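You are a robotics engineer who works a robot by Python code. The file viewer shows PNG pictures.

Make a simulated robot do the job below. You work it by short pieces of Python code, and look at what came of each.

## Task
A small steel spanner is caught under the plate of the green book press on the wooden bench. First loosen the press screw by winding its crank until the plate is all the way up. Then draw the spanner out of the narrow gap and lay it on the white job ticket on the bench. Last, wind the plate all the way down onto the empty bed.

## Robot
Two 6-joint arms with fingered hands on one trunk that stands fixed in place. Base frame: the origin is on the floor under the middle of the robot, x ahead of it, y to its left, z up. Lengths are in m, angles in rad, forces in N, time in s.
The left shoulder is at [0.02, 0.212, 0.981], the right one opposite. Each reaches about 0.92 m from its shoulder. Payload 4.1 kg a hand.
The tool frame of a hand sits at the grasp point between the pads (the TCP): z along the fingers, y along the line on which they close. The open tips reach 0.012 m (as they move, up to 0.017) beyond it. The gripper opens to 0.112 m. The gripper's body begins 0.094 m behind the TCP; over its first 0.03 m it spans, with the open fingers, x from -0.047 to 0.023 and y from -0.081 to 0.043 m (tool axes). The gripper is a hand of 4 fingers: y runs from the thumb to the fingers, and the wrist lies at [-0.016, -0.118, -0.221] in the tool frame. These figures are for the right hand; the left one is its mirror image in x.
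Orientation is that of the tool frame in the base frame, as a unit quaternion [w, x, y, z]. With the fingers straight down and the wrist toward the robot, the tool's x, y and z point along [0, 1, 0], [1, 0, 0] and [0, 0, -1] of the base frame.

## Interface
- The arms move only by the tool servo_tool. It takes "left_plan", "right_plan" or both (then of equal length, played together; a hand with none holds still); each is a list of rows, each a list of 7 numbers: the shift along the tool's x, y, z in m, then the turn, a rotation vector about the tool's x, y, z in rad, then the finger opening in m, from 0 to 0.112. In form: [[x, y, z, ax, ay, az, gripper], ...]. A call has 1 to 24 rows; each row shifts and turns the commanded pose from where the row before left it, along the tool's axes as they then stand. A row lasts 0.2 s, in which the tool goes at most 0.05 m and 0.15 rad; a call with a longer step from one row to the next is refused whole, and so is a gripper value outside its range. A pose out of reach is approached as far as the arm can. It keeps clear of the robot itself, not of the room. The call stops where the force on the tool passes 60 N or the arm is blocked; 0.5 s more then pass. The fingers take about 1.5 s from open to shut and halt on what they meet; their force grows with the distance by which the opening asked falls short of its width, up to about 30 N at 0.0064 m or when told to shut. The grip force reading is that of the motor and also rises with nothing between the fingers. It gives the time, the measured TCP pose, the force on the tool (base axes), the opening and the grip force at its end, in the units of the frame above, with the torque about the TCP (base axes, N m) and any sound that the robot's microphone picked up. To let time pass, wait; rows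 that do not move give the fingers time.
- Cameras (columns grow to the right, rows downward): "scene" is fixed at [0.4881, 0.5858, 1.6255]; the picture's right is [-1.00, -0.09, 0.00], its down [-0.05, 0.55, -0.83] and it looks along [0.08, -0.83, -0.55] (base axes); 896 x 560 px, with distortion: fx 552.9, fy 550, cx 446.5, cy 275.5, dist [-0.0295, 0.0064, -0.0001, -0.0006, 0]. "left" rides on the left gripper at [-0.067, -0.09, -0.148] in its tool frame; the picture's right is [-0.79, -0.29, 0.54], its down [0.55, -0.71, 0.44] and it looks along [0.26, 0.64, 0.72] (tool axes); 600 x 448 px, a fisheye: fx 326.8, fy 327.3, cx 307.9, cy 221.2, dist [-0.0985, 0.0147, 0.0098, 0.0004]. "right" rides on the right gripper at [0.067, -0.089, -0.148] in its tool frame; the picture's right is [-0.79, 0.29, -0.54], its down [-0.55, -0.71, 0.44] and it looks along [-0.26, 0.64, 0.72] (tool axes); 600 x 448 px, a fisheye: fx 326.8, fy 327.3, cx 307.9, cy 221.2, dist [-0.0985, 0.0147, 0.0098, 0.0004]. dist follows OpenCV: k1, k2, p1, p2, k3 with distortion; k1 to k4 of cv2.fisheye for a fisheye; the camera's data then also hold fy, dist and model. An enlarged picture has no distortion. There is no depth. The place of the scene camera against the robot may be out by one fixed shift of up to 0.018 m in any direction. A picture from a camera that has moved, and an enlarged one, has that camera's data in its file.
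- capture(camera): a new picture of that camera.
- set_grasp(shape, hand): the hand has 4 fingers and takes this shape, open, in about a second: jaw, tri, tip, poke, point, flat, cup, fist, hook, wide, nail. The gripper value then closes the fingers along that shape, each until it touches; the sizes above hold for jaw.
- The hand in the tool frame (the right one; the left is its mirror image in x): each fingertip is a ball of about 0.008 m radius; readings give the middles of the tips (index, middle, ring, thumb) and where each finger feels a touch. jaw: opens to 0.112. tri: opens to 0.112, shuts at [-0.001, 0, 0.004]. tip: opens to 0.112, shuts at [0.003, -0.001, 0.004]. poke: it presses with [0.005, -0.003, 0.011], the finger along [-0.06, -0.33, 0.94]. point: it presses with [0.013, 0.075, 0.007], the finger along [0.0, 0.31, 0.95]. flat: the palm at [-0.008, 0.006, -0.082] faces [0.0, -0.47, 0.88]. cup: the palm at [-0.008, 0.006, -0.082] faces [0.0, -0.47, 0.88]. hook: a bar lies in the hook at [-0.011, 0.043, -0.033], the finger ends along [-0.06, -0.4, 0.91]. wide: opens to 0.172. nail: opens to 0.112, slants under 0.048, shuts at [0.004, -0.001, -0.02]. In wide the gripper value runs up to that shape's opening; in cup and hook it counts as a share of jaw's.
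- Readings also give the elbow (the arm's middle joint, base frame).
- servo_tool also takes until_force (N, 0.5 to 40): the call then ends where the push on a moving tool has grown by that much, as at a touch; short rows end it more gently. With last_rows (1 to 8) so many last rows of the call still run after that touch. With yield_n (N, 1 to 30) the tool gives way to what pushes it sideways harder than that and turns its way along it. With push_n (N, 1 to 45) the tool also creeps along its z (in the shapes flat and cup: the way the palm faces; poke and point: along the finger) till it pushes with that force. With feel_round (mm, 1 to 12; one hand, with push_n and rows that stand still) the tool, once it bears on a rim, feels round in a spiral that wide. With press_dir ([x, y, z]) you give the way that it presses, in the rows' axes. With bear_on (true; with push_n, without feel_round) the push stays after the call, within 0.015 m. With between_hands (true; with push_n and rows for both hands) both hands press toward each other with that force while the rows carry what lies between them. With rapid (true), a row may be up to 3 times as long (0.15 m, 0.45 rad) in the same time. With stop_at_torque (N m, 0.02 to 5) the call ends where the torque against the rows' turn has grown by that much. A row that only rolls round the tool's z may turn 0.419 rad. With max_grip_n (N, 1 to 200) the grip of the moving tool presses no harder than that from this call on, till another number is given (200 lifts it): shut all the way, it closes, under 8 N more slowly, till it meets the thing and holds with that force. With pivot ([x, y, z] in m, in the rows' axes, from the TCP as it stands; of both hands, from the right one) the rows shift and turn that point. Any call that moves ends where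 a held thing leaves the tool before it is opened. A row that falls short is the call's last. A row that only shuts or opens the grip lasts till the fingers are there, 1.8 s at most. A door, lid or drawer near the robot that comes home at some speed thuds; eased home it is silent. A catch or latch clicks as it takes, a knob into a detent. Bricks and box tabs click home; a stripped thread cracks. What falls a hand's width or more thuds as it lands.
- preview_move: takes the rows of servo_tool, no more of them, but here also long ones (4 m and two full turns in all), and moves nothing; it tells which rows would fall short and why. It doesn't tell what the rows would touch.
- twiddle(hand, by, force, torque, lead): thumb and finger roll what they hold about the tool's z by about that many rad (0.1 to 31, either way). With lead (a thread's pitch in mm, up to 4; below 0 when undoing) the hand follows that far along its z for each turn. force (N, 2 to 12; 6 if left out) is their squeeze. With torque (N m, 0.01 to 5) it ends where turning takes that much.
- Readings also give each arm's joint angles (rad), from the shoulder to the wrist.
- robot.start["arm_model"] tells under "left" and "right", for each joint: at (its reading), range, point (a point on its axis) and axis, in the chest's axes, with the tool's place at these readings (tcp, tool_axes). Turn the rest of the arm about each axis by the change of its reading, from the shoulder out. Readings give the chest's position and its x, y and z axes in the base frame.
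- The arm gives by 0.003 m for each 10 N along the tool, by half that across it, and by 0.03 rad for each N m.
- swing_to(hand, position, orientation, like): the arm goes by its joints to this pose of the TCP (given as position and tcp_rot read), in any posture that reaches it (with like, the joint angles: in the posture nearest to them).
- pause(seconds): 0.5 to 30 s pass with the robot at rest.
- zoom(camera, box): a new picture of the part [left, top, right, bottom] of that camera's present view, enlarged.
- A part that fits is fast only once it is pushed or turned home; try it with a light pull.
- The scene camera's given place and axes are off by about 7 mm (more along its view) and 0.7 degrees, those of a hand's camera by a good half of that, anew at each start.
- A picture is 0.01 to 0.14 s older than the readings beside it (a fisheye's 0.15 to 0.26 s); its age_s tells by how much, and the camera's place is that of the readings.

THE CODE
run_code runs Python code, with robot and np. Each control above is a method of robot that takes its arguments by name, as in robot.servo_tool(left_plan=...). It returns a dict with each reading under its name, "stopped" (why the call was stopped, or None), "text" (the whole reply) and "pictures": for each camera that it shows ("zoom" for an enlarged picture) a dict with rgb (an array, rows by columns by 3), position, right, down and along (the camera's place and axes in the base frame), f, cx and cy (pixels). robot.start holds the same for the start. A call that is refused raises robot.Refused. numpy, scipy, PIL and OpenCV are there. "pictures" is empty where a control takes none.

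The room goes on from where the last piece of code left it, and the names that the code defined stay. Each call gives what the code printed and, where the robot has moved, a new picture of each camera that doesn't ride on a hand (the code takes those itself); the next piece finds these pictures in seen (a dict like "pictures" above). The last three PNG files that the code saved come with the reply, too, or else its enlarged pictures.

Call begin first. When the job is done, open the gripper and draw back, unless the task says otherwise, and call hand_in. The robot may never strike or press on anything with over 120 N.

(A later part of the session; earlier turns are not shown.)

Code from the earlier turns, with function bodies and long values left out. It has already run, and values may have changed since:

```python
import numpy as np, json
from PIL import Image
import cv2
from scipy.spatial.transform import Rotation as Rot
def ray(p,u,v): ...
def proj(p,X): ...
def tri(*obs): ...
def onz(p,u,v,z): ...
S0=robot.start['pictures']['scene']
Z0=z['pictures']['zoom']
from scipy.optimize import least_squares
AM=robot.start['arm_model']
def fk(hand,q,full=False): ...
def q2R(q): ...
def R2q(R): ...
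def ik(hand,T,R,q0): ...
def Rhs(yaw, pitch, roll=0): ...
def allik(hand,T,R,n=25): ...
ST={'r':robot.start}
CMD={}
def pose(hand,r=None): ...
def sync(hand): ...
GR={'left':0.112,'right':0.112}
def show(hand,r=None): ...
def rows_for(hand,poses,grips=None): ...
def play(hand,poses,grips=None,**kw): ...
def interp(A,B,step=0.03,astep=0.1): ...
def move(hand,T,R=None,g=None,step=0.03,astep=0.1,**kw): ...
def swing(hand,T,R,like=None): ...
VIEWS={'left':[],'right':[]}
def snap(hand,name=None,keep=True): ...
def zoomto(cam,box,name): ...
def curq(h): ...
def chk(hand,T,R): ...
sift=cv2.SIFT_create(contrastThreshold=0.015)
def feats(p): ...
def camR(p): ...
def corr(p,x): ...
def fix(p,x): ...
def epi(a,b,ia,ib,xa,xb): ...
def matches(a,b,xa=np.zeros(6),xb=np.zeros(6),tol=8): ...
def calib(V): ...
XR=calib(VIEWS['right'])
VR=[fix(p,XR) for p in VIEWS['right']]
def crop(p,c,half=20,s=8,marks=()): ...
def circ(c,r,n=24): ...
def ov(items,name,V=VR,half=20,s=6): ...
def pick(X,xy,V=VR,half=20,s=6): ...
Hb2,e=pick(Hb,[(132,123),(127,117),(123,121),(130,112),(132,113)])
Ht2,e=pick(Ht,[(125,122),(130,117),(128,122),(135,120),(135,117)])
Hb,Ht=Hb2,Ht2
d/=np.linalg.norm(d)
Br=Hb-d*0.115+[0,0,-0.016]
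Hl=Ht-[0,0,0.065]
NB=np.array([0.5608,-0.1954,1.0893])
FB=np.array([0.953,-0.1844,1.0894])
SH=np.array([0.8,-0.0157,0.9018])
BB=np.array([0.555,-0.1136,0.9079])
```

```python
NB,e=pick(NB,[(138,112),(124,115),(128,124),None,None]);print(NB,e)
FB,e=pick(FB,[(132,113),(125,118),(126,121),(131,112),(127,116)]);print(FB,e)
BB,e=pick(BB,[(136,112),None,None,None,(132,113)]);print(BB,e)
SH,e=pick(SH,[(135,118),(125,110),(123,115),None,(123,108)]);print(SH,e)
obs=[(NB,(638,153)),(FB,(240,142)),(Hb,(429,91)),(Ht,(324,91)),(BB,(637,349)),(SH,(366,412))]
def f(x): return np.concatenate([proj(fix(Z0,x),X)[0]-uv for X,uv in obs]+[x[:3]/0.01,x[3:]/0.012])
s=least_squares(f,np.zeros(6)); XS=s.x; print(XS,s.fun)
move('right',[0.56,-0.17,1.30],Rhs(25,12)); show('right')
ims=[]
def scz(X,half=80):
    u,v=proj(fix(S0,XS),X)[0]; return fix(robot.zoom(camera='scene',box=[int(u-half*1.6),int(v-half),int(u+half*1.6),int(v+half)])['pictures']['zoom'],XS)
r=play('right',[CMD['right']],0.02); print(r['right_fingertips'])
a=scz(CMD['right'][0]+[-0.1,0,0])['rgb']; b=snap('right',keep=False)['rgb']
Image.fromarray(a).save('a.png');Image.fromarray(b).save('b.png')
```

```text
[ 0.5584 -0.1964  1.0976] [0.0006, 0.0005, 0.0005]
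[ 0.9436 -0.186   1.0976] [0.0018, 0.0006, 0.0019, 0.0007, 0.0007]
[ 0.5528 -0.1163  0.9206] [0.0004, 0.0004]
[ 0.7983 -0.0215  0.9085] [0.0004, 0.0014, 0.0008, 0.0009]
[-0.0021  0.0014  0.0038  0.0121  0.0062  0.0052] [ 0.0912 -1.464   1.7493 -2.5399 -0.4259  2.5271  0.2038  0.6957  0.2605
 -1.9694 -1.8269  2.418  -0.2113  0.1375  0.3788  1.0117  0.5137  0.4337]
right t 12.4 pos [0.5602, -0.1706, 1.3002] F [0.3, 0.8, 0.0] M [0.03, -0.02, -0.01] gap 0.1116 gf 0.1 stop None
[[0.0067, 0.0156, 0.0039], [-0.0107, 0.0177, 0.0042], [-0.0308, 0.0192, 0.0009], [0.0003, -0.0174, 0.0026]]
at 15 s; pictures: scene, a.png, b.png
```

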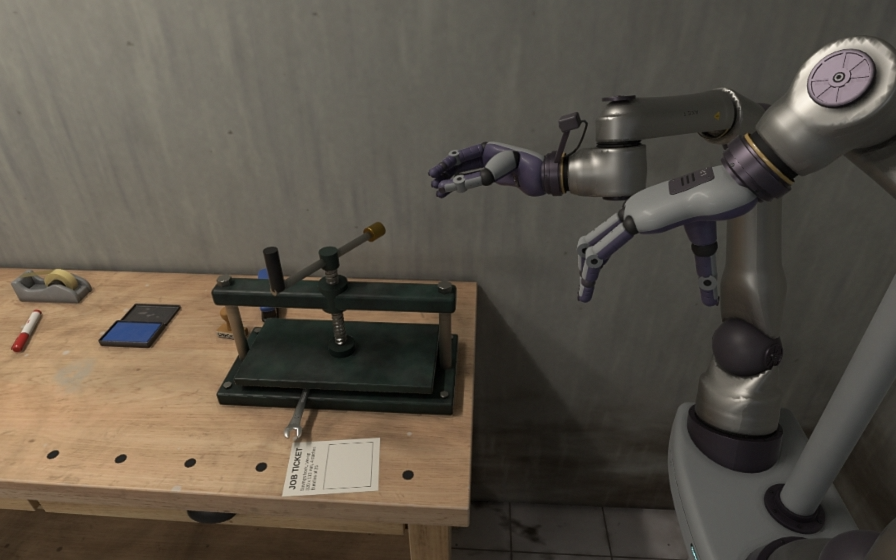

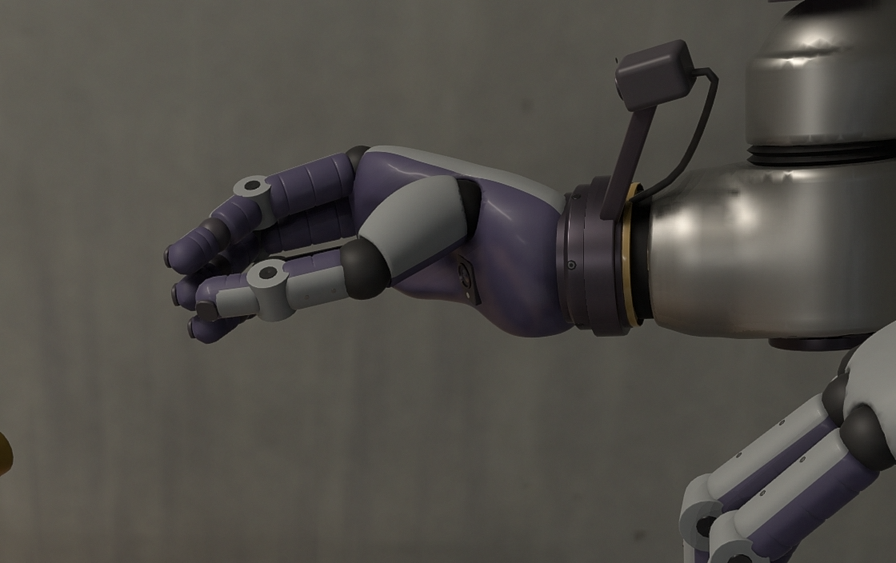

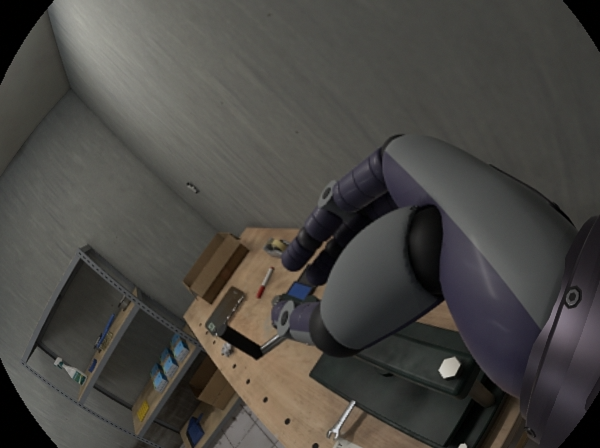

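```python
import time
play('right',[CMD['right']],0.07)
RG=Rhs(27,15)
G0=np.array([Ht[0],Ht[1],1.195])-RG[:,2]*0.002
print(chk('right',G0+[0,0,0.065],RG))
move('right',G0+[-0.06,0,0.08],RG)
move('right',G0+[0,0,0.062],RG,step=0.015); show('right')
b=snap('right','b.png',keep=False); show('right')
a=scz(CMD['right'][0]+[-0.08,0,-0.05]); Image.fromarray(a['rgb']).save('a.png')
```

```text
(np.float64(5.386282355839927e-10), array([-0.3419,  0.8481,  0.    ,  0.5122,  2.0668, -0.6806, -1.0269]))
right t 19.7 pos [0.8075, -0.0972, 1.2579] F [0.1, -0.2, 0.0] M [0.0, 0.01, 0.0] gap 0.0684 gf 0.0 stop None
right t 20.2 pos [0.8074, -0.0969, 1.258] F [-0.2, -0.3, -0.2] M [0.0, 0.02, -0.02] gap 0.0684 gf 0.2 stop None
at 20 s; pictures: scene, b.png, a.png
```

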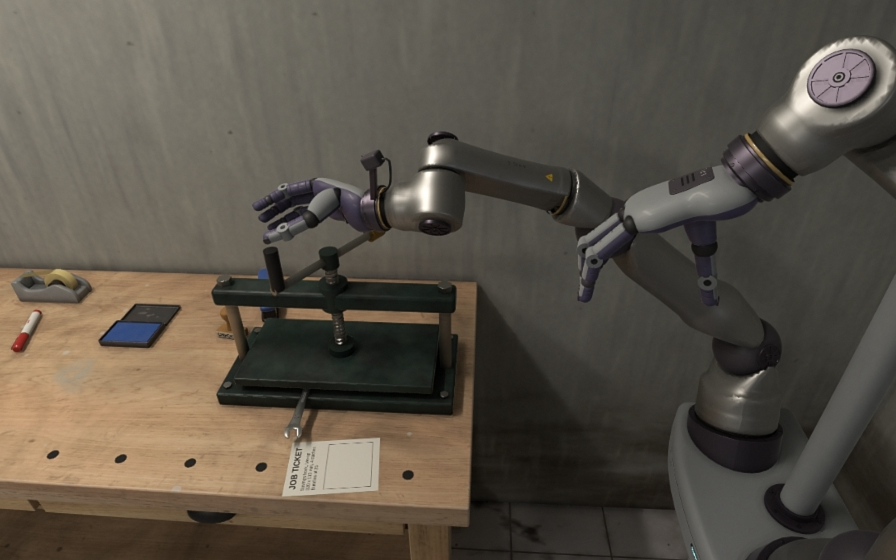

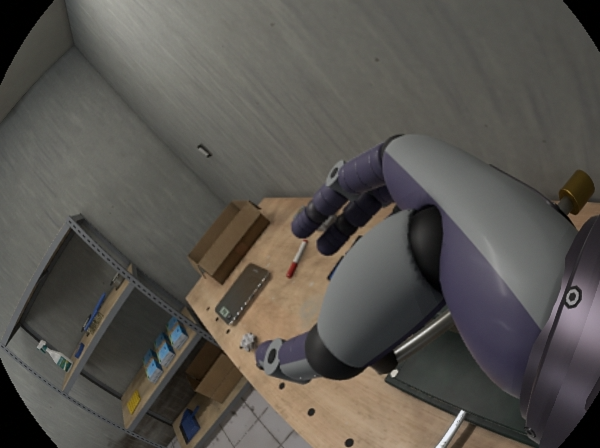

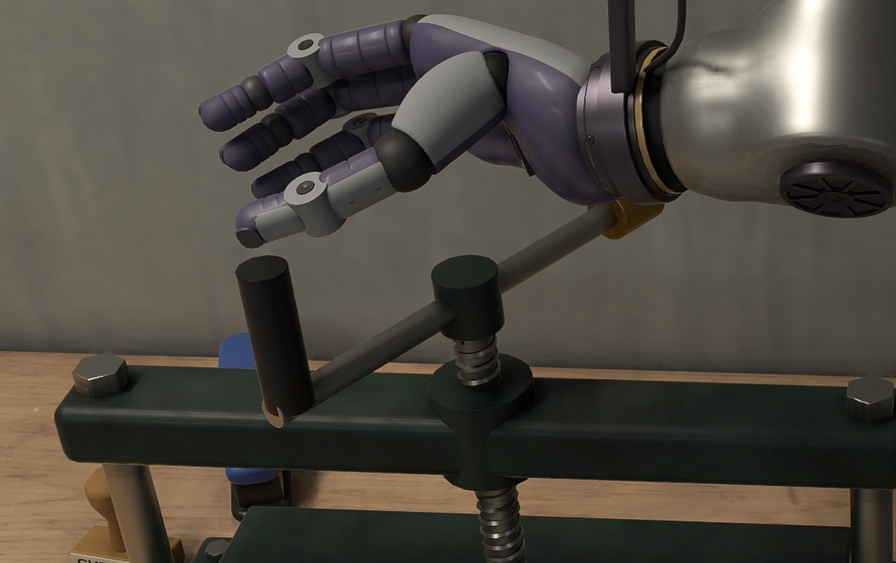

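```python
r=move('right',G0,RG,step=0.005,until_force=4); show('right')
b=snap('right','b.png',keep=False); show('right')
a=scz(CMD['right'][0]+[-0.08,0,-0.02]); Image.fromarray(a['rgb']).save('a.png')
zoomto('left',[260,0,440,130],'c.png');
```

```text
right t 23.2 pos [0.806, -0.0967, 1.1968] F [0.2, -0.4, 0.2] M [-0.02, 0.01, -0.01] gap 0.0684 gf 0.0 stop None
right t 23.7 pos [0.806, -0.0966, 1.1966] F [0.2, 0.2, -0.1] M [0.01, -0.04, 0.0] gap 0.0684 gf 0.0 stop None
at 24 s; pictures: scene, b.png, a.png, c.png
```

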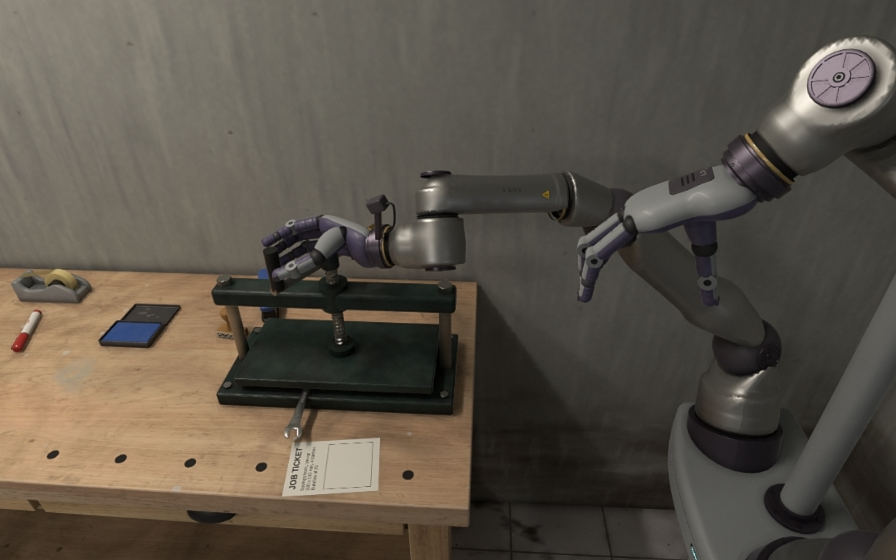

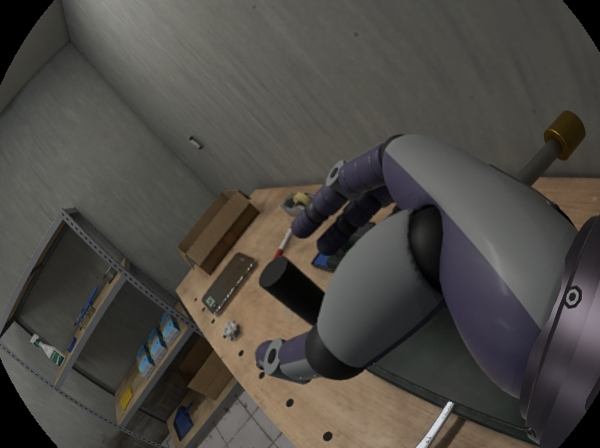

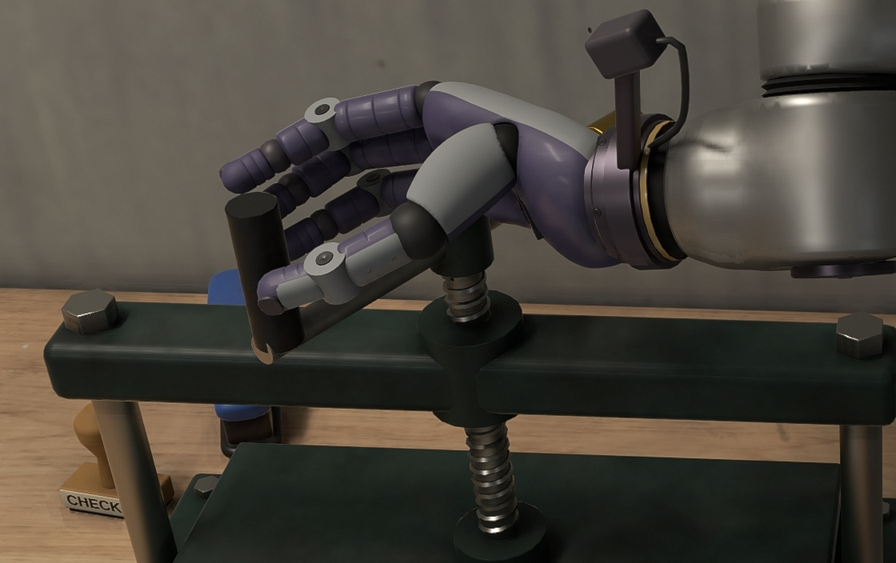

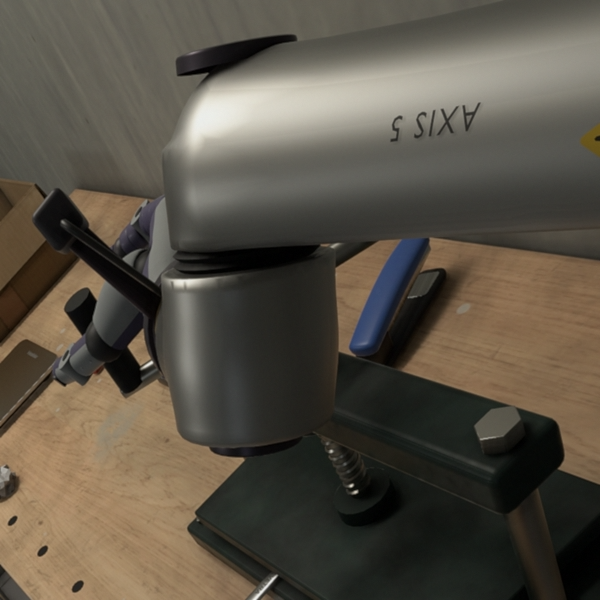

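```python
pb=fix(b,XR); print(proj(pb,Ht))
T,R=pose('right'); print('handle top in tool',R.T@(Ht-T))
move('right',G0+[0.0015,0,0],RG)
r=play('right',[CMD['right']],0.03); show('right')
r=play('right',[CMD['right']],0.0,max_grip_n=20); show('right')
r=ST['r']=robot.pause(seconds=1); print(r['text'][r['text'].find('right_position'):])
b=snap('right','b.png',keep=False)
a=scz(CMD['right'][0]+[-0.03,0,-0.02],50); Image.fromarray(a['rgb']).save('a.png')
```

```text
[[274.441  268.1357]]
handle top in tool [ 0.0139  0.0007 -0.0008]
right t 25.6 pos [0.8076, -0.0959, 1.1949] F [-0.6, 0.0, -0.2] M [-0.02, -0.01, 0.04] gap 0.0297 gf 0.0 stop None
right t 27.5 pos [0.808, -0.0961, 1.1951] F [-0.8, -0.3, 0.4] M [-0.08, 0.09, 0.0] gap 0.0163 gf 20.4 stop None
right_position: [0.8074, -0.0966, 1.1957]
right_tcp_rot: [-0.143, 0.772, 0.187, 0.591]
right_ft_force: [-0.1, -0.1, -0.1]
right_mean force: [-0.43, -0.35, -0.07]
right_moment: [-0.05, 0.02, -0.03]
right_finger_gap: 0.0162
right_gripper_force: 20.0
right_shape: jaw
right_fingertips: [[0.0073, 0.0145, 0.0038], [-0.0105, 0.0146, 0.0039], [-0.0291, 0.0111, -0.0004], [0.0002, -0.0176, 0.003]]
right_touch: [[0.0078, 0.01, 0.0024], [-0.0108, 0.0097, 0.0048], [-0.0283, 0.0075, 0.0036], [0.0004, -0.0117, 0.0033]]
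right_joint angles: [-0.333, 0.813, 0.0, 0.773, 1.784, -0.59, -0.677]
right_elbow: [0.2997, -0.1993, 1.2288]
chest position: [0.0011, 0.0007, 0.9817]
chest axes: [[1.0, 0.0, -0.0001], [0.0, 1.0, 0.0], [0.0001, 0.0, 1.0]]
at 29 s; pictures: scene, b.png, a.png
```

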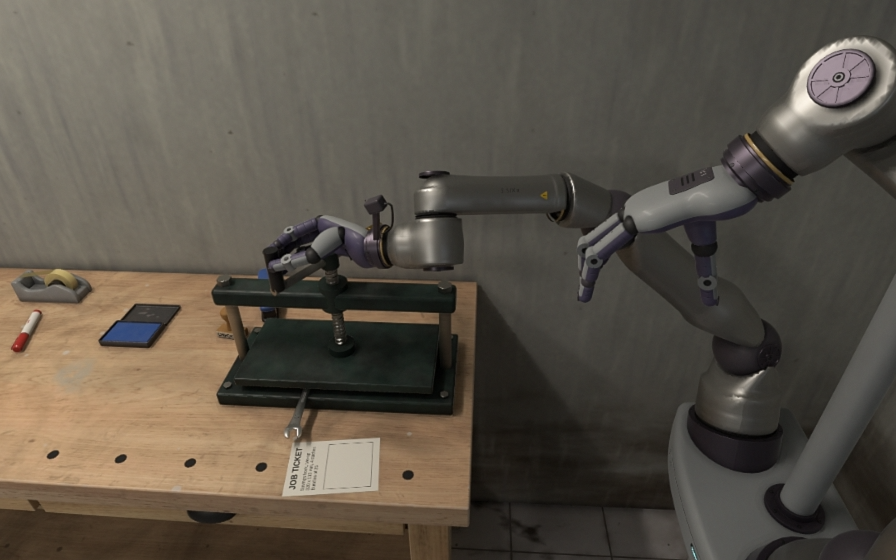

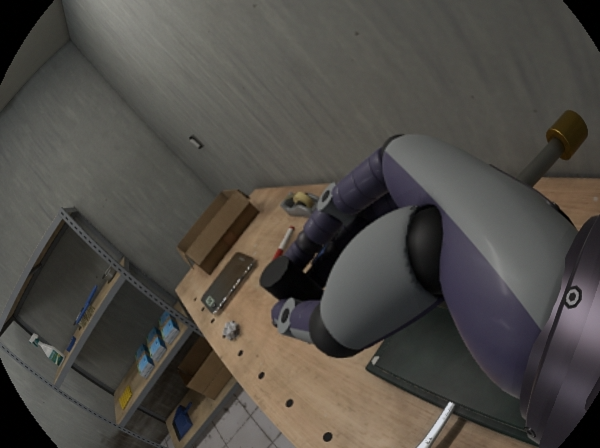

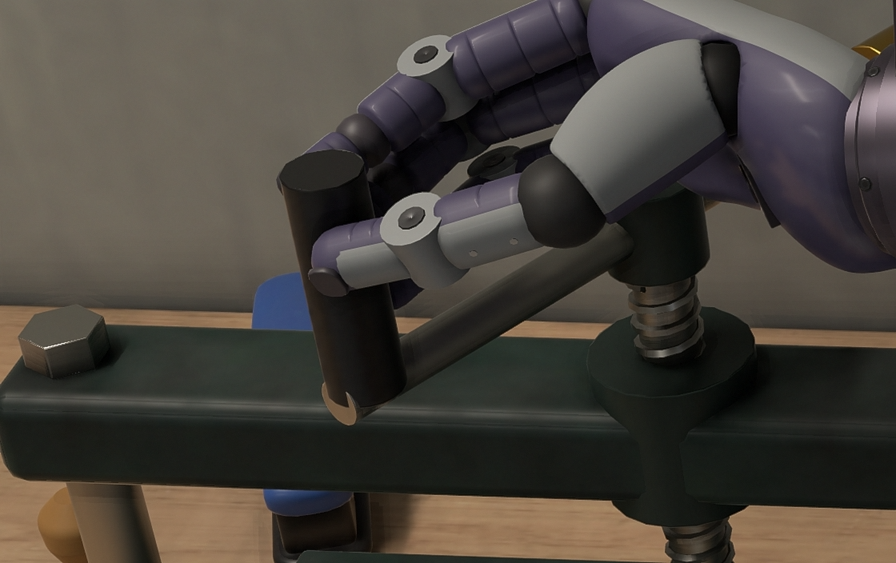

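```python
C=Hb[:2].copy(); RAD=0.110; TH0=59.83; K={'th':TH0,'lead':0.006,'z0':CMD['right'][0][2],'th0':TH0}
def hpos(th): return np.r_[C+RAD*np.array([np.cos(np.radians(th)),np.sin(np.radians(th))]),K['z0']+K['lead']*(th-K['th0'])/360]
OFF=CMD['right'][0]-hpos(TH0); print(OFF)
LOG=[]
def rep():
    r=ST['r']; T,R=pose('right'); H=T-OFF
    a=np.degrees(np.arctan2(H[1]-C[1],H[0]-C[0])); a+=360*np.round((K['th']-a)/360)
    F=np.array(r.get('right_mean force',r['right_ft_force'])); er=np.array([np.cos(np.radians(a)),np.sin(np.radians(a)),0]); et=np.array([-er[1],er[0],0])
    LOG.append((a,T,F,r))
    print(f"cmd {K['th']:.1f} meas {a:.1f} r {np.linalg.norm(H[:2]-C):.4f} z {T[2]:.4f} Ft {F@et:.1f} Fr {F@er:.1f} Fz {F[2]:.1f} M {r['right_moment']} gap {r['right_finger_gap']} gf {r['right_gripper_force']} touch",[None if t is None else (round(t[0]*1e3),round(t[1]*1e3,1),round(t[2]*1e3,1)) for t in r['right_touch']],r['stopped'] or '', [l for l in r['text'].split('\n') if 'sound' in l.lower() or 'hear' in l.lower()] or '')
    return a
def turn(dth,step=2,**kw):
    n=int(np.ceil(abs(dth)/step)); ths=K['th']+dth*np.arange(1,n+1)/n
    r=play('right',[(hpos(t)+OFF,RG) for t in ths],**kw)
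    if not r['stopped']: K['th']=ths[-1]
    a=rep()
    if r['stopped']: K['th']=a
    return r
for i in range(4):
    r=turn(2,step=1,until_force=15)
    if r['stopped']: break
```

```text
[-0.     -0.0006  0.    ]
cmd 61.8 meas 62.2 r 0.1111 z 1.1957 Ft -2.5 Fr 1.9 Fz -0.2 M [-0.09, 0.08, 0.0] gap 0.016 gf 19.6 touch [(6, 9.8, 2.3), (-11, 10.2, 4.5), (-28, 7.0, 3.7), (0, -10.9, 3.7)]  
cmd 63.8 meas 63.5 r 0.1109 z 1.1957 Ft -3.5 Fr -0.0 Fz 0.4 M [-0.06, 0.06, 0.07] gap 0.0161 gf 19.9 touch [(7, 10.5, 2.9), (-12, 10.3, 4.8), (-27, 7.0, 4.5), (0, -10.7, 2.8)]  
cmd 65.8 meas 64.7 r 0.1095 z 1.1957 Ft -3.9 Fr 0.9 Fz 0.4 M [-0.05, 0.01, 0.11] gap 0.0156 gf 19.8 touch [(7, 10.3, 3.7), (-11, 10.3, 4.5), (-28, 7.0, 4.2), (1, -10.5, 1.5)]  
cmd 67.8 meas 67.9 r 0.1093 z 1.1957 Ft -3.7 Fr 0.4 Fz 2.5 M [-0.1, 0.01, 0.1] gap 0.0156 gf 20.0 touch [(7, 10.7, 4.3), (-12, 10.2, 5.3), (-30, 7.6, 3.0), (-1, -11.1, 2.1)]
at 32 s; pictures: scene
```

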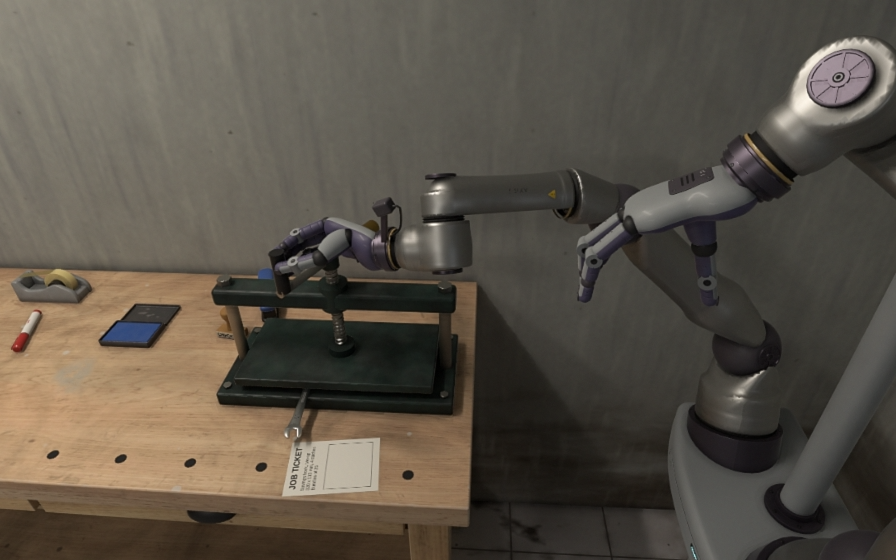

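```python
def ok():
    a,T,F,r=LOG[-1]
    return (not r['stopped']) and np.linalg.norm(F)<14 and r['right_finger_gap']>0.011
for i in range(8):
    r=turn(15,step=2.5,until_force=12)
    if not ok(): break
b=snap('right','b.png',keep=False)
a=scz(np.r_[C,1.08],90); Image.fromarray(a['rgb']).save('a.png')
```

```text
cmd 82.8 meas 82.3 r 0.1096 z 1.1967 Ft -2.6 Fr -0.9 Fz -0.4 M [-0.04, 0.06, 0.07] gap 0.0156 gf 19.5 touch [(7, 10.9, 4.0), (-10, 10.2, 5.4), (-28, 6.5, 4.8), (-1, -9.8, 3.0)]  
Traceback (most recent call last):
  File "code17", line 6, in <module>
    r=turn(15,step=2.5,until_force=12)
  File "code16", line 17, in turn
    a=rep()
  File "code16", line 11, in rep
    print(f"cmd {K['th']:.1f} meas {a:.1f} r {np.linalg.norm(H[:2]-C):.4f} z {T[2]:.4f} Ft {F@et:.1f} Fr {F@er:.1f} Fz {F[2]:.1f} M {r['right_moment']} gap {r['right_finger_gap']} gf {r['right_gripper_force']} touch",[None if t is None else (round(t[0]*1e3),round(t[1]*1e3,1),round(t[2]*1e3,1)) for t in r['right_touch']],r['stopped'] or '', [l for l in r['text'].split('\n') if 'sound' in l.lower() or 'hear' in l.lower()] or '')
                                                                                                                                                                                                                                                                                                                ~^^^^^^^^^^^^^^^
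KeyError: 'right_touch'
at 36 s; pictures: scene
```

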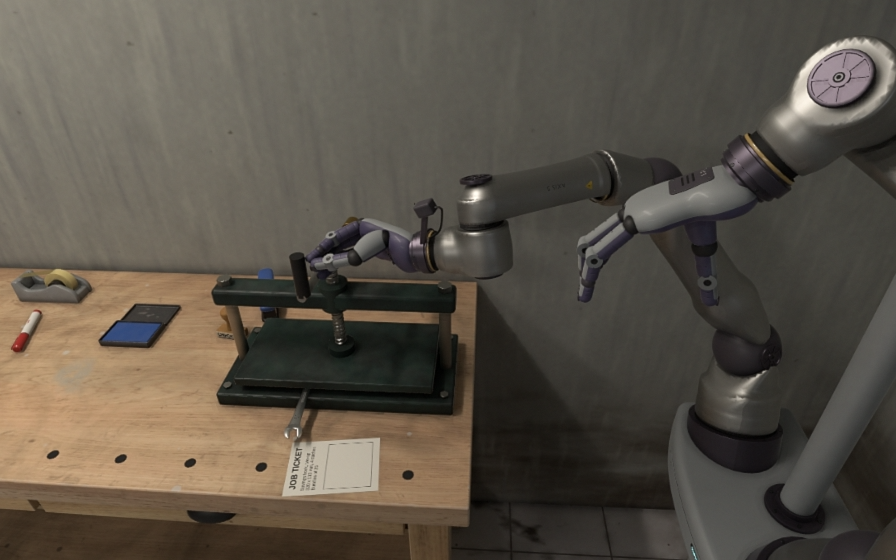

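```python
r=ST['r']; print(r['stopped']); print(r['text'][r['text'].find('right_position'):])
b=snap('right','b.png',keep=False)
a=scz(np.r_[C,1.15],60); Image.fromarray(a['rgb']).save('a.png'); A=a
```

```text
stopped in row 6 (right hand): the held thing left the tool; the commanded pose is now the measured one
right_position: [0.7396, -0.0853, 1.1994]
right_tcp_rot: [-0.143, 0.769, 0.183, 0.595]
right_ft_force: [-0.2, -1.4, 0.6]
right_moment: [-0.02, 0.0, -0.02]
right_finger_gap: 0.008
right_gripper_force: 11.7
right_shape: jaw
right_fingertips: [[0.0071, 0.0063, 0.0027], [-0.0106, 0.0077, 0.0027], [-0.029, 0.0079, 0.0003], [0.0007, -0.0049, 0.0002]]
right_joint angles: [-0.431, 0.628, 0.0, 1.145, 1.52, -0.675, -0.335]
right_elbow: [0.2441, -0.2078, 1.279]
right joints allow a turn about the tool's z of: [1.222, -3.316]
chest position: [0.001, 0.0007, 0.9817]
chest axes: [[1.0, 0.0002, 0.0], [-0.0002, 1.0, 0.0], [0.0, 0.0, 1.0]]
stopped in row 6 (right hand): the held thing left the tool; the commanded pose is now the measured one
at 37 s; pictures: scene, b.png, a.png
```

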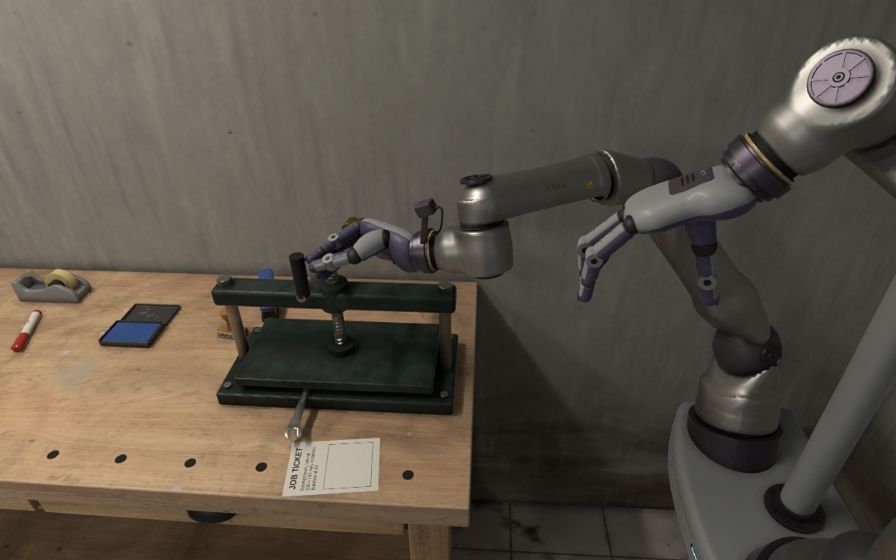

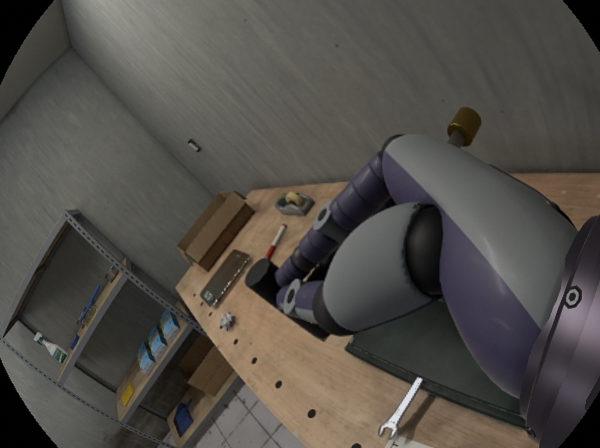

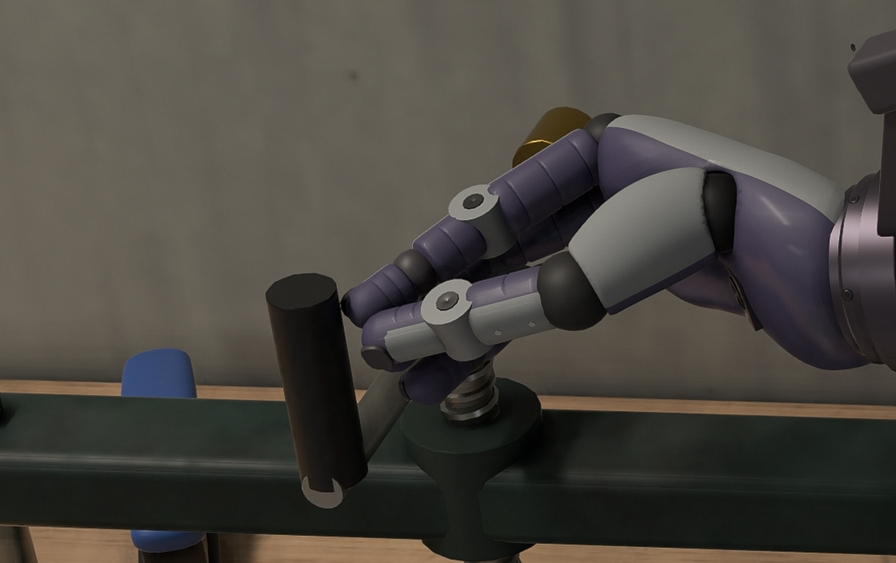

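```python
play('right',[CMD['right']],0.034)
SF=fix(S0,XS)
print('handle top by scene',onz(A,301,292,Ht[2]+0.0004), 'by hand cam',onz(fix(b,XR),259,273,Ht[2]+0.0004))
def axis6(hand,q):
    m=AM[hand];R=np.eye(3)
    for i in [0,1,3,4]: R=R@Rot.from_rotvec(np.array(m['axis'][i])*(q[i]-m['at'][i])).as_matrix()
    return R@np.array(m['axis'][5])
q=curq('right'); T,R,P=fk('right',q,True); W=P[5]; ax=axis6('right',q); print(W,ax)
a=scz(W,60); im=a['rgb'].copy()
for s in np.arange(-0.08,0.081,0.01):
    u,v=proj(a,W+ax*s)[0]; cv2.circle(im,(int(u),int(v)),2,(255,0,0) if abs(s)>1e-6 else (0,255,0),-1)
sg=-np.sign(ax[2]); e1=np.cross(ax,[1,0,0]);e1/=np.linalg.norm(e1);e2=np.cross(ax,e1)
for t in np.linspace(0,6.28,40):
    u,v=proj(a,W+ax*sg*0.045+0.04*(e1*np.cos(t)+e2*np.sin(t)))[0]; cv2.circle(im,(int(u),int(v)),1,(0,255,255),-1)
Image.fromarray(im).save('a.png')
SHO=np.array([0.021,-0.2112,0.9817])
def feas(th,yaw,z,pit=15):
    T=np.r_[C+RAD*np.array([np.cos(np.radians(th)),np.sin(np.radians(th))]),z]; R=Rhs(yaw,pit)
    w=T+R@[-0.0165,-0.118,-0.2214]; d=np.linalg.norm(w-SHO)
    if d>0.662: return None
    q,e=ik('right',T,R,[-0.2,0.6,0,1.0,1.9,-0.5,-0.8])
    if e>1e-4 or q[5]>-0.2 or q[4]>2.7 or q[4]<0.8: return None
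    return q
for zz in [1.195,1.225]:
  for th in range(0,360,30):
    ys=[y for y in range(-15,76,5) if feas(th,y,zz) is not None]; print(zz,th,ys[:1],ys[-1:],len(ys))
```

```text
handle top by scene [ 0.7651 -0.0827  1.2107] by hand cam [ 0.762  -0.0804  1.2107]
[ 0.4928 -0.0784  1.2403] [ 0.1628 -0.2126  0.9635]
1.195 0 [20] [35] 4
1.195 30 [15] [40] 6
1.195 60 [5] [40] 8
1.195 90 [-5] [45] 11
1.195 120 [-15] [45] 13
1.195 150 [-15] [45] 13
1.195 180 [-15] [40] 12
1.195 210 [-15] [35] 11
1.195 240 [-15] [30] 10
1.195 270 [-15] [25] 9
1.195 300 [-10] [30] 9
1.195 330 [5] [30] 6
1.225 0 [] [] 0
1.225 30 [25] [35] 3
1.225 60 [10] [40] 7
1.225 90 [-5] [45] 11
1.225 120 [-15] [45] 13
1.225 150 [-15] [40] 12
1.225 180 [-15] [35] 11
1.225 210 [-15] [30] 10
1.225 240 [-15] [30] 10
1.225 270 [-15] [25] 9
1.225 300 [-5] [30] 8
1.225 330 [15] [30] 4
at 38 s; pictures: scene, a.png
```

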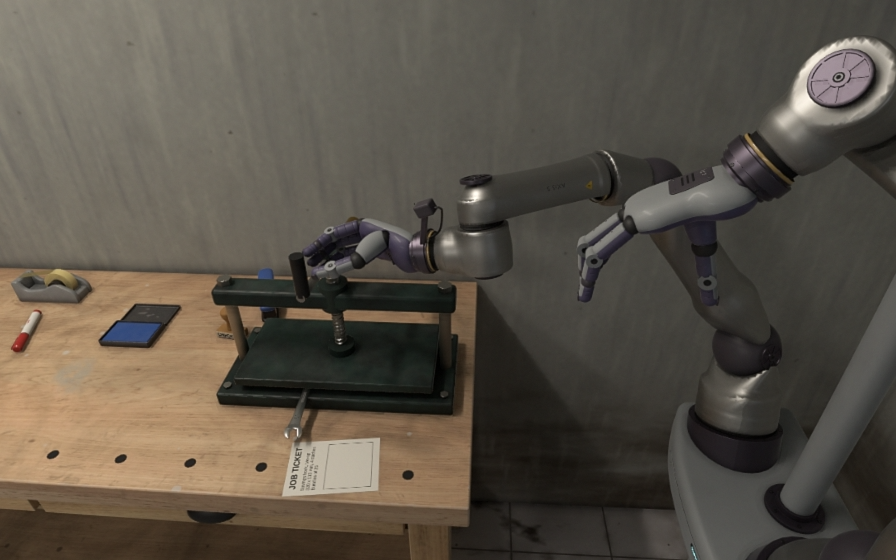

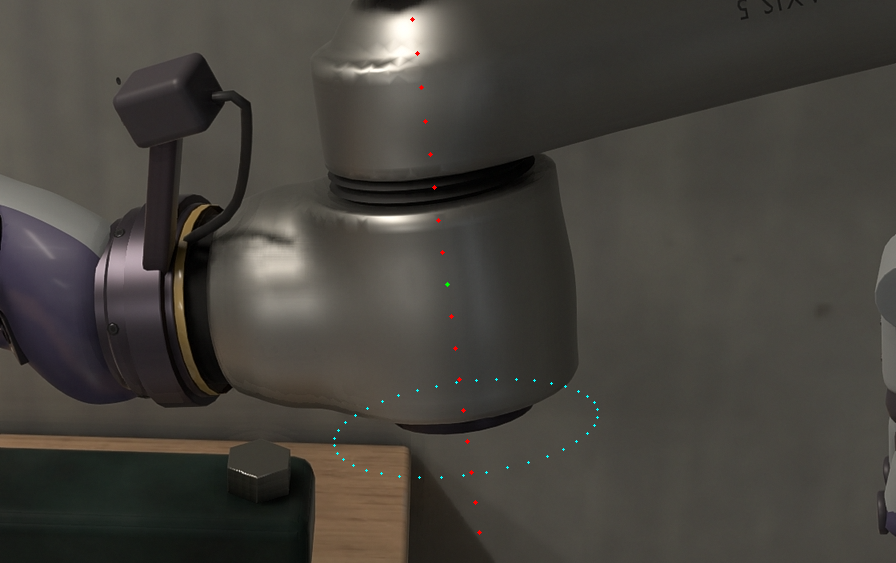

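```python
print(chk('left',[0.30,0.30,1.24],CMD['left'][1]))
move('left',[0.30,0.30,1.24]); show('left')
PIT=12
K.update(th=84.7,z0=1.1975,th0=84.7,lead=0.006,yaw=27)
def gpose(th,yaw):
    R=Rhs(yaw,PIT); f=np.array([np.cos(np.radians(yaw)),np.sin(np.radians(yaw)),0])
    return hpos(th)-0.0012*f+0.001*R[:,1], R
def fit_handle(r=None):
    r=r or ST['r']; T,R=pose('right',r); tips=np.array(r['right_fingertips'])@R.T+T
    s=least_squares(lambda c:np.linalg.norm(tips[:,:2]-c,axis=1)-0.016,T[:2]); c=s.x
    f=R[:2,2]/np.linalg.norm(R[:2,2])
    a=np.degrees(np.arctan2(c[1]-C[1],c[0]-C[0])); a+=360*np.round((K['th']-a)/360)
    return a,np.linalg.norm(c-C),(c-T[:2])@f,np.abs(s.fun).max(),c
def rep(tag=''):
    r=ST['r']; T,R=pose('right'); a,rad,fw,res,c=fit_handle()
    F=np.array(r.get('right_mean force',r['right_ft_force'])); er=np.array([np.cos(np.radians(a)),np.sin(np.radians(a)),0]); et=np.array([-er[1],er[0],0])
    LOG.append(dict(a=a,T=T,F=F,r=r,c=c,fw=fw,res=res,Ft=F@et))
    snd=[l for l in r['text'].split('\n') if any(w in l.lower() for w in ['sound','hear','microph','click','thud'])]
    print(f"{tag} cmd {K['th']:.1f} yaw {K['yaw']:.0f} fit {a:.1f} r {rad:.4f} fw {fw*1e3:.1f} res {res*1e3:.1f} z {T[2]:.4f} Ft {F@et:.1f} Fr {F@er:.1f} Fz {F[2]:.1f} Mz {r['right_moment'][2]} gap {r['right_finger_gap']} gf {r['right_gripper_force']}",r['stopped'] or '',snd or '')
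    return LOG[-1]
def feas2(th,yaw):
    T,R=gpose(th,yaw); w=T+R@[-0.0165,-0.118,-0.2214]
    if np.linalg.norm(w-SHO)>0.661 or yaw<-10 or yaw>45: return False
    q,e=ik('right',T,R,[-0.2,0.6,0,1.0,1.9,-0.5,-0.8])
    return e<1e-4 and q[5]<-0.22 and 0.8<q[4]<2.7
def plan_stroke(th,s,maxd=60,slip=6):
    ys=[y for y in np.arange(-10,46,2.5) if feas2(th,y)]
    for D in np.arange(maxd,4,-5):
        dy=max(D-slip,0)
        cand=[y for y in ys if -10<=y+s*dy<=45]
        cand.sort(key=lambda y:abs(y+s*dy/2-22))
        for y in cand:
            if all(feas2(th+s*D*t,y+s*dy*t) for t in (1,0.5,0.25,0.75)): return y,s*D,s*dy
def regrip(yaw):
    if GR['right']<0.03: play('right',[CMD['right']],0.034)
    n=max(1,int(np.ceil(abs(yaw-K['yaw'])/6)))
    P=[gpose(K['th'],K['yaw']+(yaw-K['yaw'])*k/n) for k in range(1,n+1)]
    r=play('right',interp(CMD['right'],gpose(K['th'],K['yaw']),0.005,0.05)+P,until_force=8)
    if r['stopped']: print('regrip stop',r['stopped']); return None
    K['yaw']=yaw
    play('right',[CMD['right']],0.0,max_grip_n=22)
    ST['r']=robot.pause(seconds=0.5)
    return rep('grip')
def stroke(D,dy,step=1.5,uf=9):
    n=int(np.ceil(abs(D)/step)); th0,y0=K['th'],K['yaw']
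    S=[(th0+D*k/n,y0+dy*k/n) for k in range(1,n+1)]
    nc=int(np.ceil(n/24))
    for ch in np.array_split(np.array(S),nc):
        r=play('right',[gpose(t,y) for t,y in ch],until_force=uf)
        if r['stopped']:
            R=CMD['right'][1]; K['yaw']=np.degrees(np.arctan2(R[1,2],R[0,2])); L=rep('STOP'); return False
        K['th'],K['yaw']=ch[-1]; L=rep('turn')
        if np.linalg.norm(L['F'])>14: return False
    return True
pl=plan_stroke(K['th'],1); print(pl)
L=regrip(pl[0])
b=snap('right','b.png',keep=False)
```

```text
(np.float64(1.978932522366773e-08), array([-0.5938, -0.35  ,  0.    ,  1.678 , -0.4964,  1.3725,  0.27  ]))
left t 39.9 pos [0.2993, 0.3017, 1.2372] F [0.5, -0.6, 0.3] M [0.0, -0.01, -0.01] gap 0.1116 gf 0.0 stop None
(np.float64(-5.0), np.int64(55), np.int64(49))
grip cmd 84.7 yaw -5 fit 83.0 r 0.1111 fw 4.3 res 0.3 z 1.1973 Ft 0.5 Fr -3.0 Fz 1.4 Mz -0.01 gap 0.0116 gf 21.6
at 46 s; pictures: scene, b.png
```

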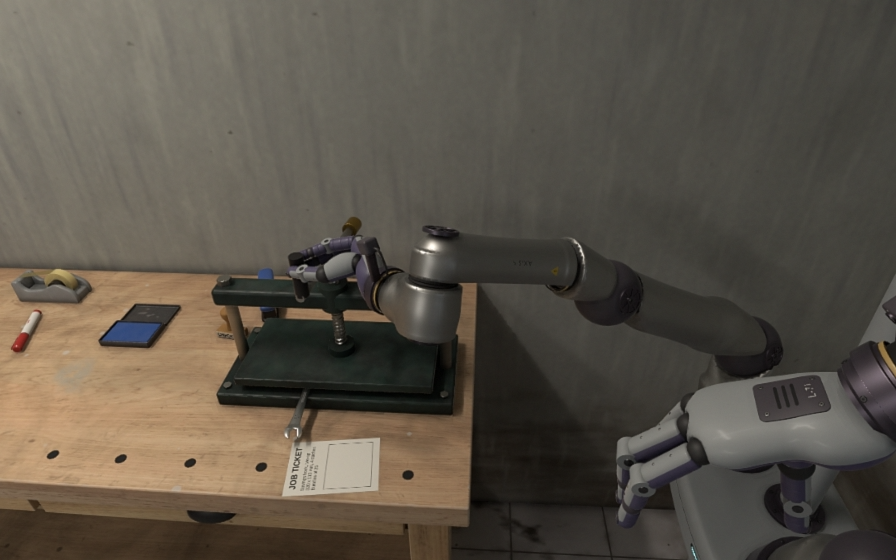

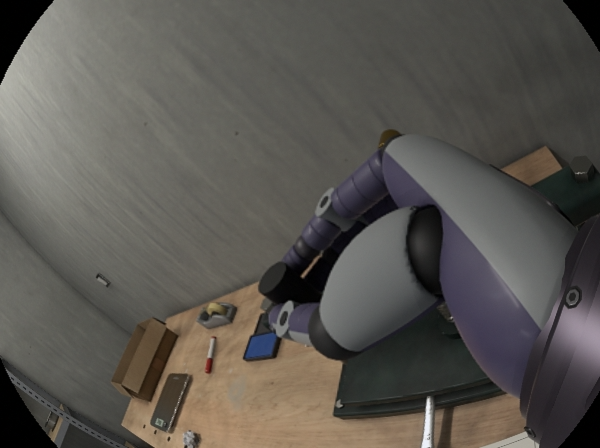

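```python
print(ST['r']['right_fingertips'],ST['r'].get('right_touch'))
def gpose(th,yaw):
    R=Rhs(yaw,PIT); f=np.array([np.cos(np.radians(yaw)),np.sin(np.radians(yaw)),0])
    return hpos(th)+0.0003*f+0.0005*R[:,1], R
K['th']=83.0
L=regrip(-5); print(ST['r']['right_fingertips'],ST['r'].get('right_touch'))
if abs(L['fw'])<0.003:
    stroke(55,49)
    print(ST['r']['right_fingertips'],ST['r'].get('right_touch'))
b=snap('right','b.png',keep=False)
```

```text
[[0.0067, 0.0115, 0.0052], [-0.0113, 0.012, 0.0052], [-0.0281, 0.0079, -0.0001], [0.0002, -0.0197, 0.0028]] [[0.0061, 0.0068, 0.0034], [-0.0105, 0.0069, 0.0055], [-0.0278, 0.0048, 0.0037], [0.0001, -0.0154, 0.0038]]
grip cmd 83.0 yaw -5 fit 82.3 r 0.1125 fw -0.8 res 0.5 z 1.1968 Ft -2.4 Fr -1.4 Fz 0.3 Mz 0.01 gap 0.0124 gf 21.9  
[[0.0063, 0.0107, 0.004], [-0.0106, 0.0124, 0.0048], [-0.0291, 0.0111, 0.0008], [0.0007, -0.0192, 0.0024]] [[0.0074, 0.0056, 0.0026], [-0.0118, 0.0065, 0.0023], [-0.0292, 0.0062, 0.0011], [-0.0003, -0.014, 0.0022]]
turn cmd 111.2 yaw 20 fit 112.1 r 0.1111 fw -1.3 res 1.0 z 1.1964 Ft -3.3 Fr -4.8 Fz 2.2 Mz 0.12 gap 0.0124 gf 21.9  
turn cmd 138.0 yaw 44 fit 137.8 r 0.1088 fw -1.5 res 0.3 z 1.1988 Ft -4.1 Fr -8.1 Fz 3.8 Mz 0.16 gap 0.0127 gf 22.6  
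[[0.0072, 0.012, 0.0038], [-0.0109, 0.0133, 0.0049], [-0.0285, 0.0131, 0.0009], [0.0004, -0.0179, 0.0032]] [[0.0072, 0.007, 0.0033], [-0.0108, 0.0083, 0.0031], [-0.0294, 0.0077, 0.002], [-0.0005, -0.0126, 0.0023]]
at 58 s; pictures: scene, b.png
```

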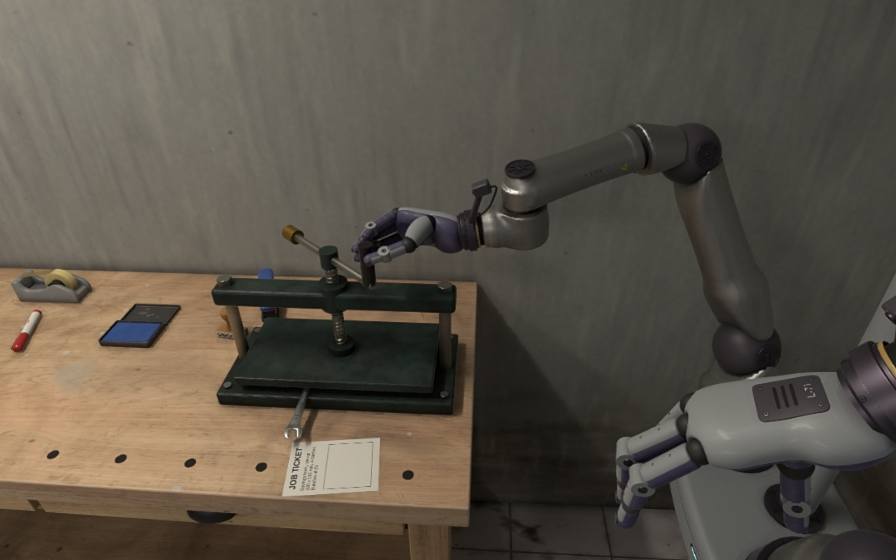

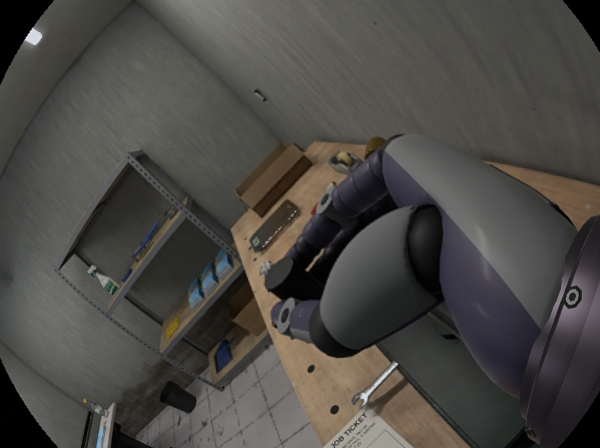

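```python
def cycle(s,maxd=55,step=1.5,uf=9):
    K['th']=LOG[-1]['a']*0.6+K['th']*0.4 if abs(LOG[-1]['a']-K['th'])<2 else LOG[-1]['a']
    pl=plan_stroke(K['th'],s,maxd)
    if pl is None: print('no plan'); return False
    for k in range(3):
        L=regrip(pl[0])
        if L is None: return False
        if L['r']['right_finger_gap']<0.009 or L['res']>0.002: print('bad grip'); return False
        if L['fw']<0.0028 and L['fw']>-0.004: break
        K['th']=L['a']
    else: print('grip off'); return False
    return stroke(pl[1],pl[2],step,uf)
t0=time.time()
while K['th']<300:
    if not cycle(1): break
print(time.time()-t0)
b=snap('right','b.png',keep=False)
a=scz(np.r_[C,1.08],90); Image.fromarray(a['rgb']).save('a.png')
```

```text
grip cmd 137.9 yaw -8 fit 137.6 r 0.1092 fw -0.1 res 0.5 z 1.1980 Ft -2.0 Fr -1.0 Fz -0.4 Mz -0.06 gap 0.0146 gf 21.2  
turn cmd 166.1 yaw 18 fit 164.8 r 0.1080 fw -0.2 res 0.5 z 1.1975 Ft -3.1 Fr -5.5 Fz -0.3 Mz 0.04 gap 0.0141 gf 21.7  
turn cmd 192.9 yaw 42 fit 190.9 r 0.1081 fw 1.0 res 0.4 z 1.1978 Ft -3.9 Fr -8.3 Fz 1.0 Mz 0.1 gap 0.0142 gf 21.9  
grip cmd 191.7 yaw -8 fit 191.2 r 0.1066 fw 1.8 res 1.0 z 1.1981 Ft -1.2 Fr -0.5 Fz -0.3 Mz 0.02 gap 0.0143 gf 21.8  
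turn cmd 214.2 yaw 12 fit 212.1 r 0.1064 fw 1.7 res 1.0 z 1.1978 Ft -3.4 Fr -1.8 Fz 0.6 Mz 0.07 gap 0.0144 gf 22.6  
turn cmd 236.7 yaw 32 fit 235.2 r 0.1061 fw 1.2 res 1.2 z 1.1997 Ft -3.2 Fr -2.3 Fz -0.6 Mz 0.06 gap 0.0145 gf 21.8  
grip cmd 235.8 yaw -8 fit 234.7 r 0.1087 fw -1.5 res 0.8 z 1.2002 Ft 0.7 Fr 0.5 Fz 0.2 Mz -0.01 gap 0.0145 gf 22.3  
turn cmd 256.6 yaw 10 fit 255.6 r 0.1080 fw -1.6 res 0.8 z 1.2009 Ft -1.6 Fr 1.0 Fz -1.0 Mz 0.08 gap 0.014 gf 21.9  
turn cmd 275.8 yaw 26 fit 273.4 r 0.1085 fw -2.7 res 1.1 z 1.2012 Ft -3.9 Fr 1.6 Fz -0.6 Mz 0.06 gap 0.0139 gf 21.7  
grip cmd 273.4 yaw -10 fit 273.7 r 0.1089 fw -1.3 res 1.2 z 1.2007 Ft 0.3 Fr 1.8 Fz 0.0 Mz 0.05 gap 0.0157 gf 22.0  
STOP cmd 273.4 yaw -5 fit 275.5 r 0.1034 fw -10.4 res 4.1 z 1.2016 Ft -0.6 Fr -0.9 Fz -0.2 Mz -0.01 gap 0.0 gf 6.9 stopped in row 6 (right hand): the held thing left the tool; the commanded pose is now the measured one 
44.787992000579834
at 106 s; pictures: scene, b.png, a.png
```

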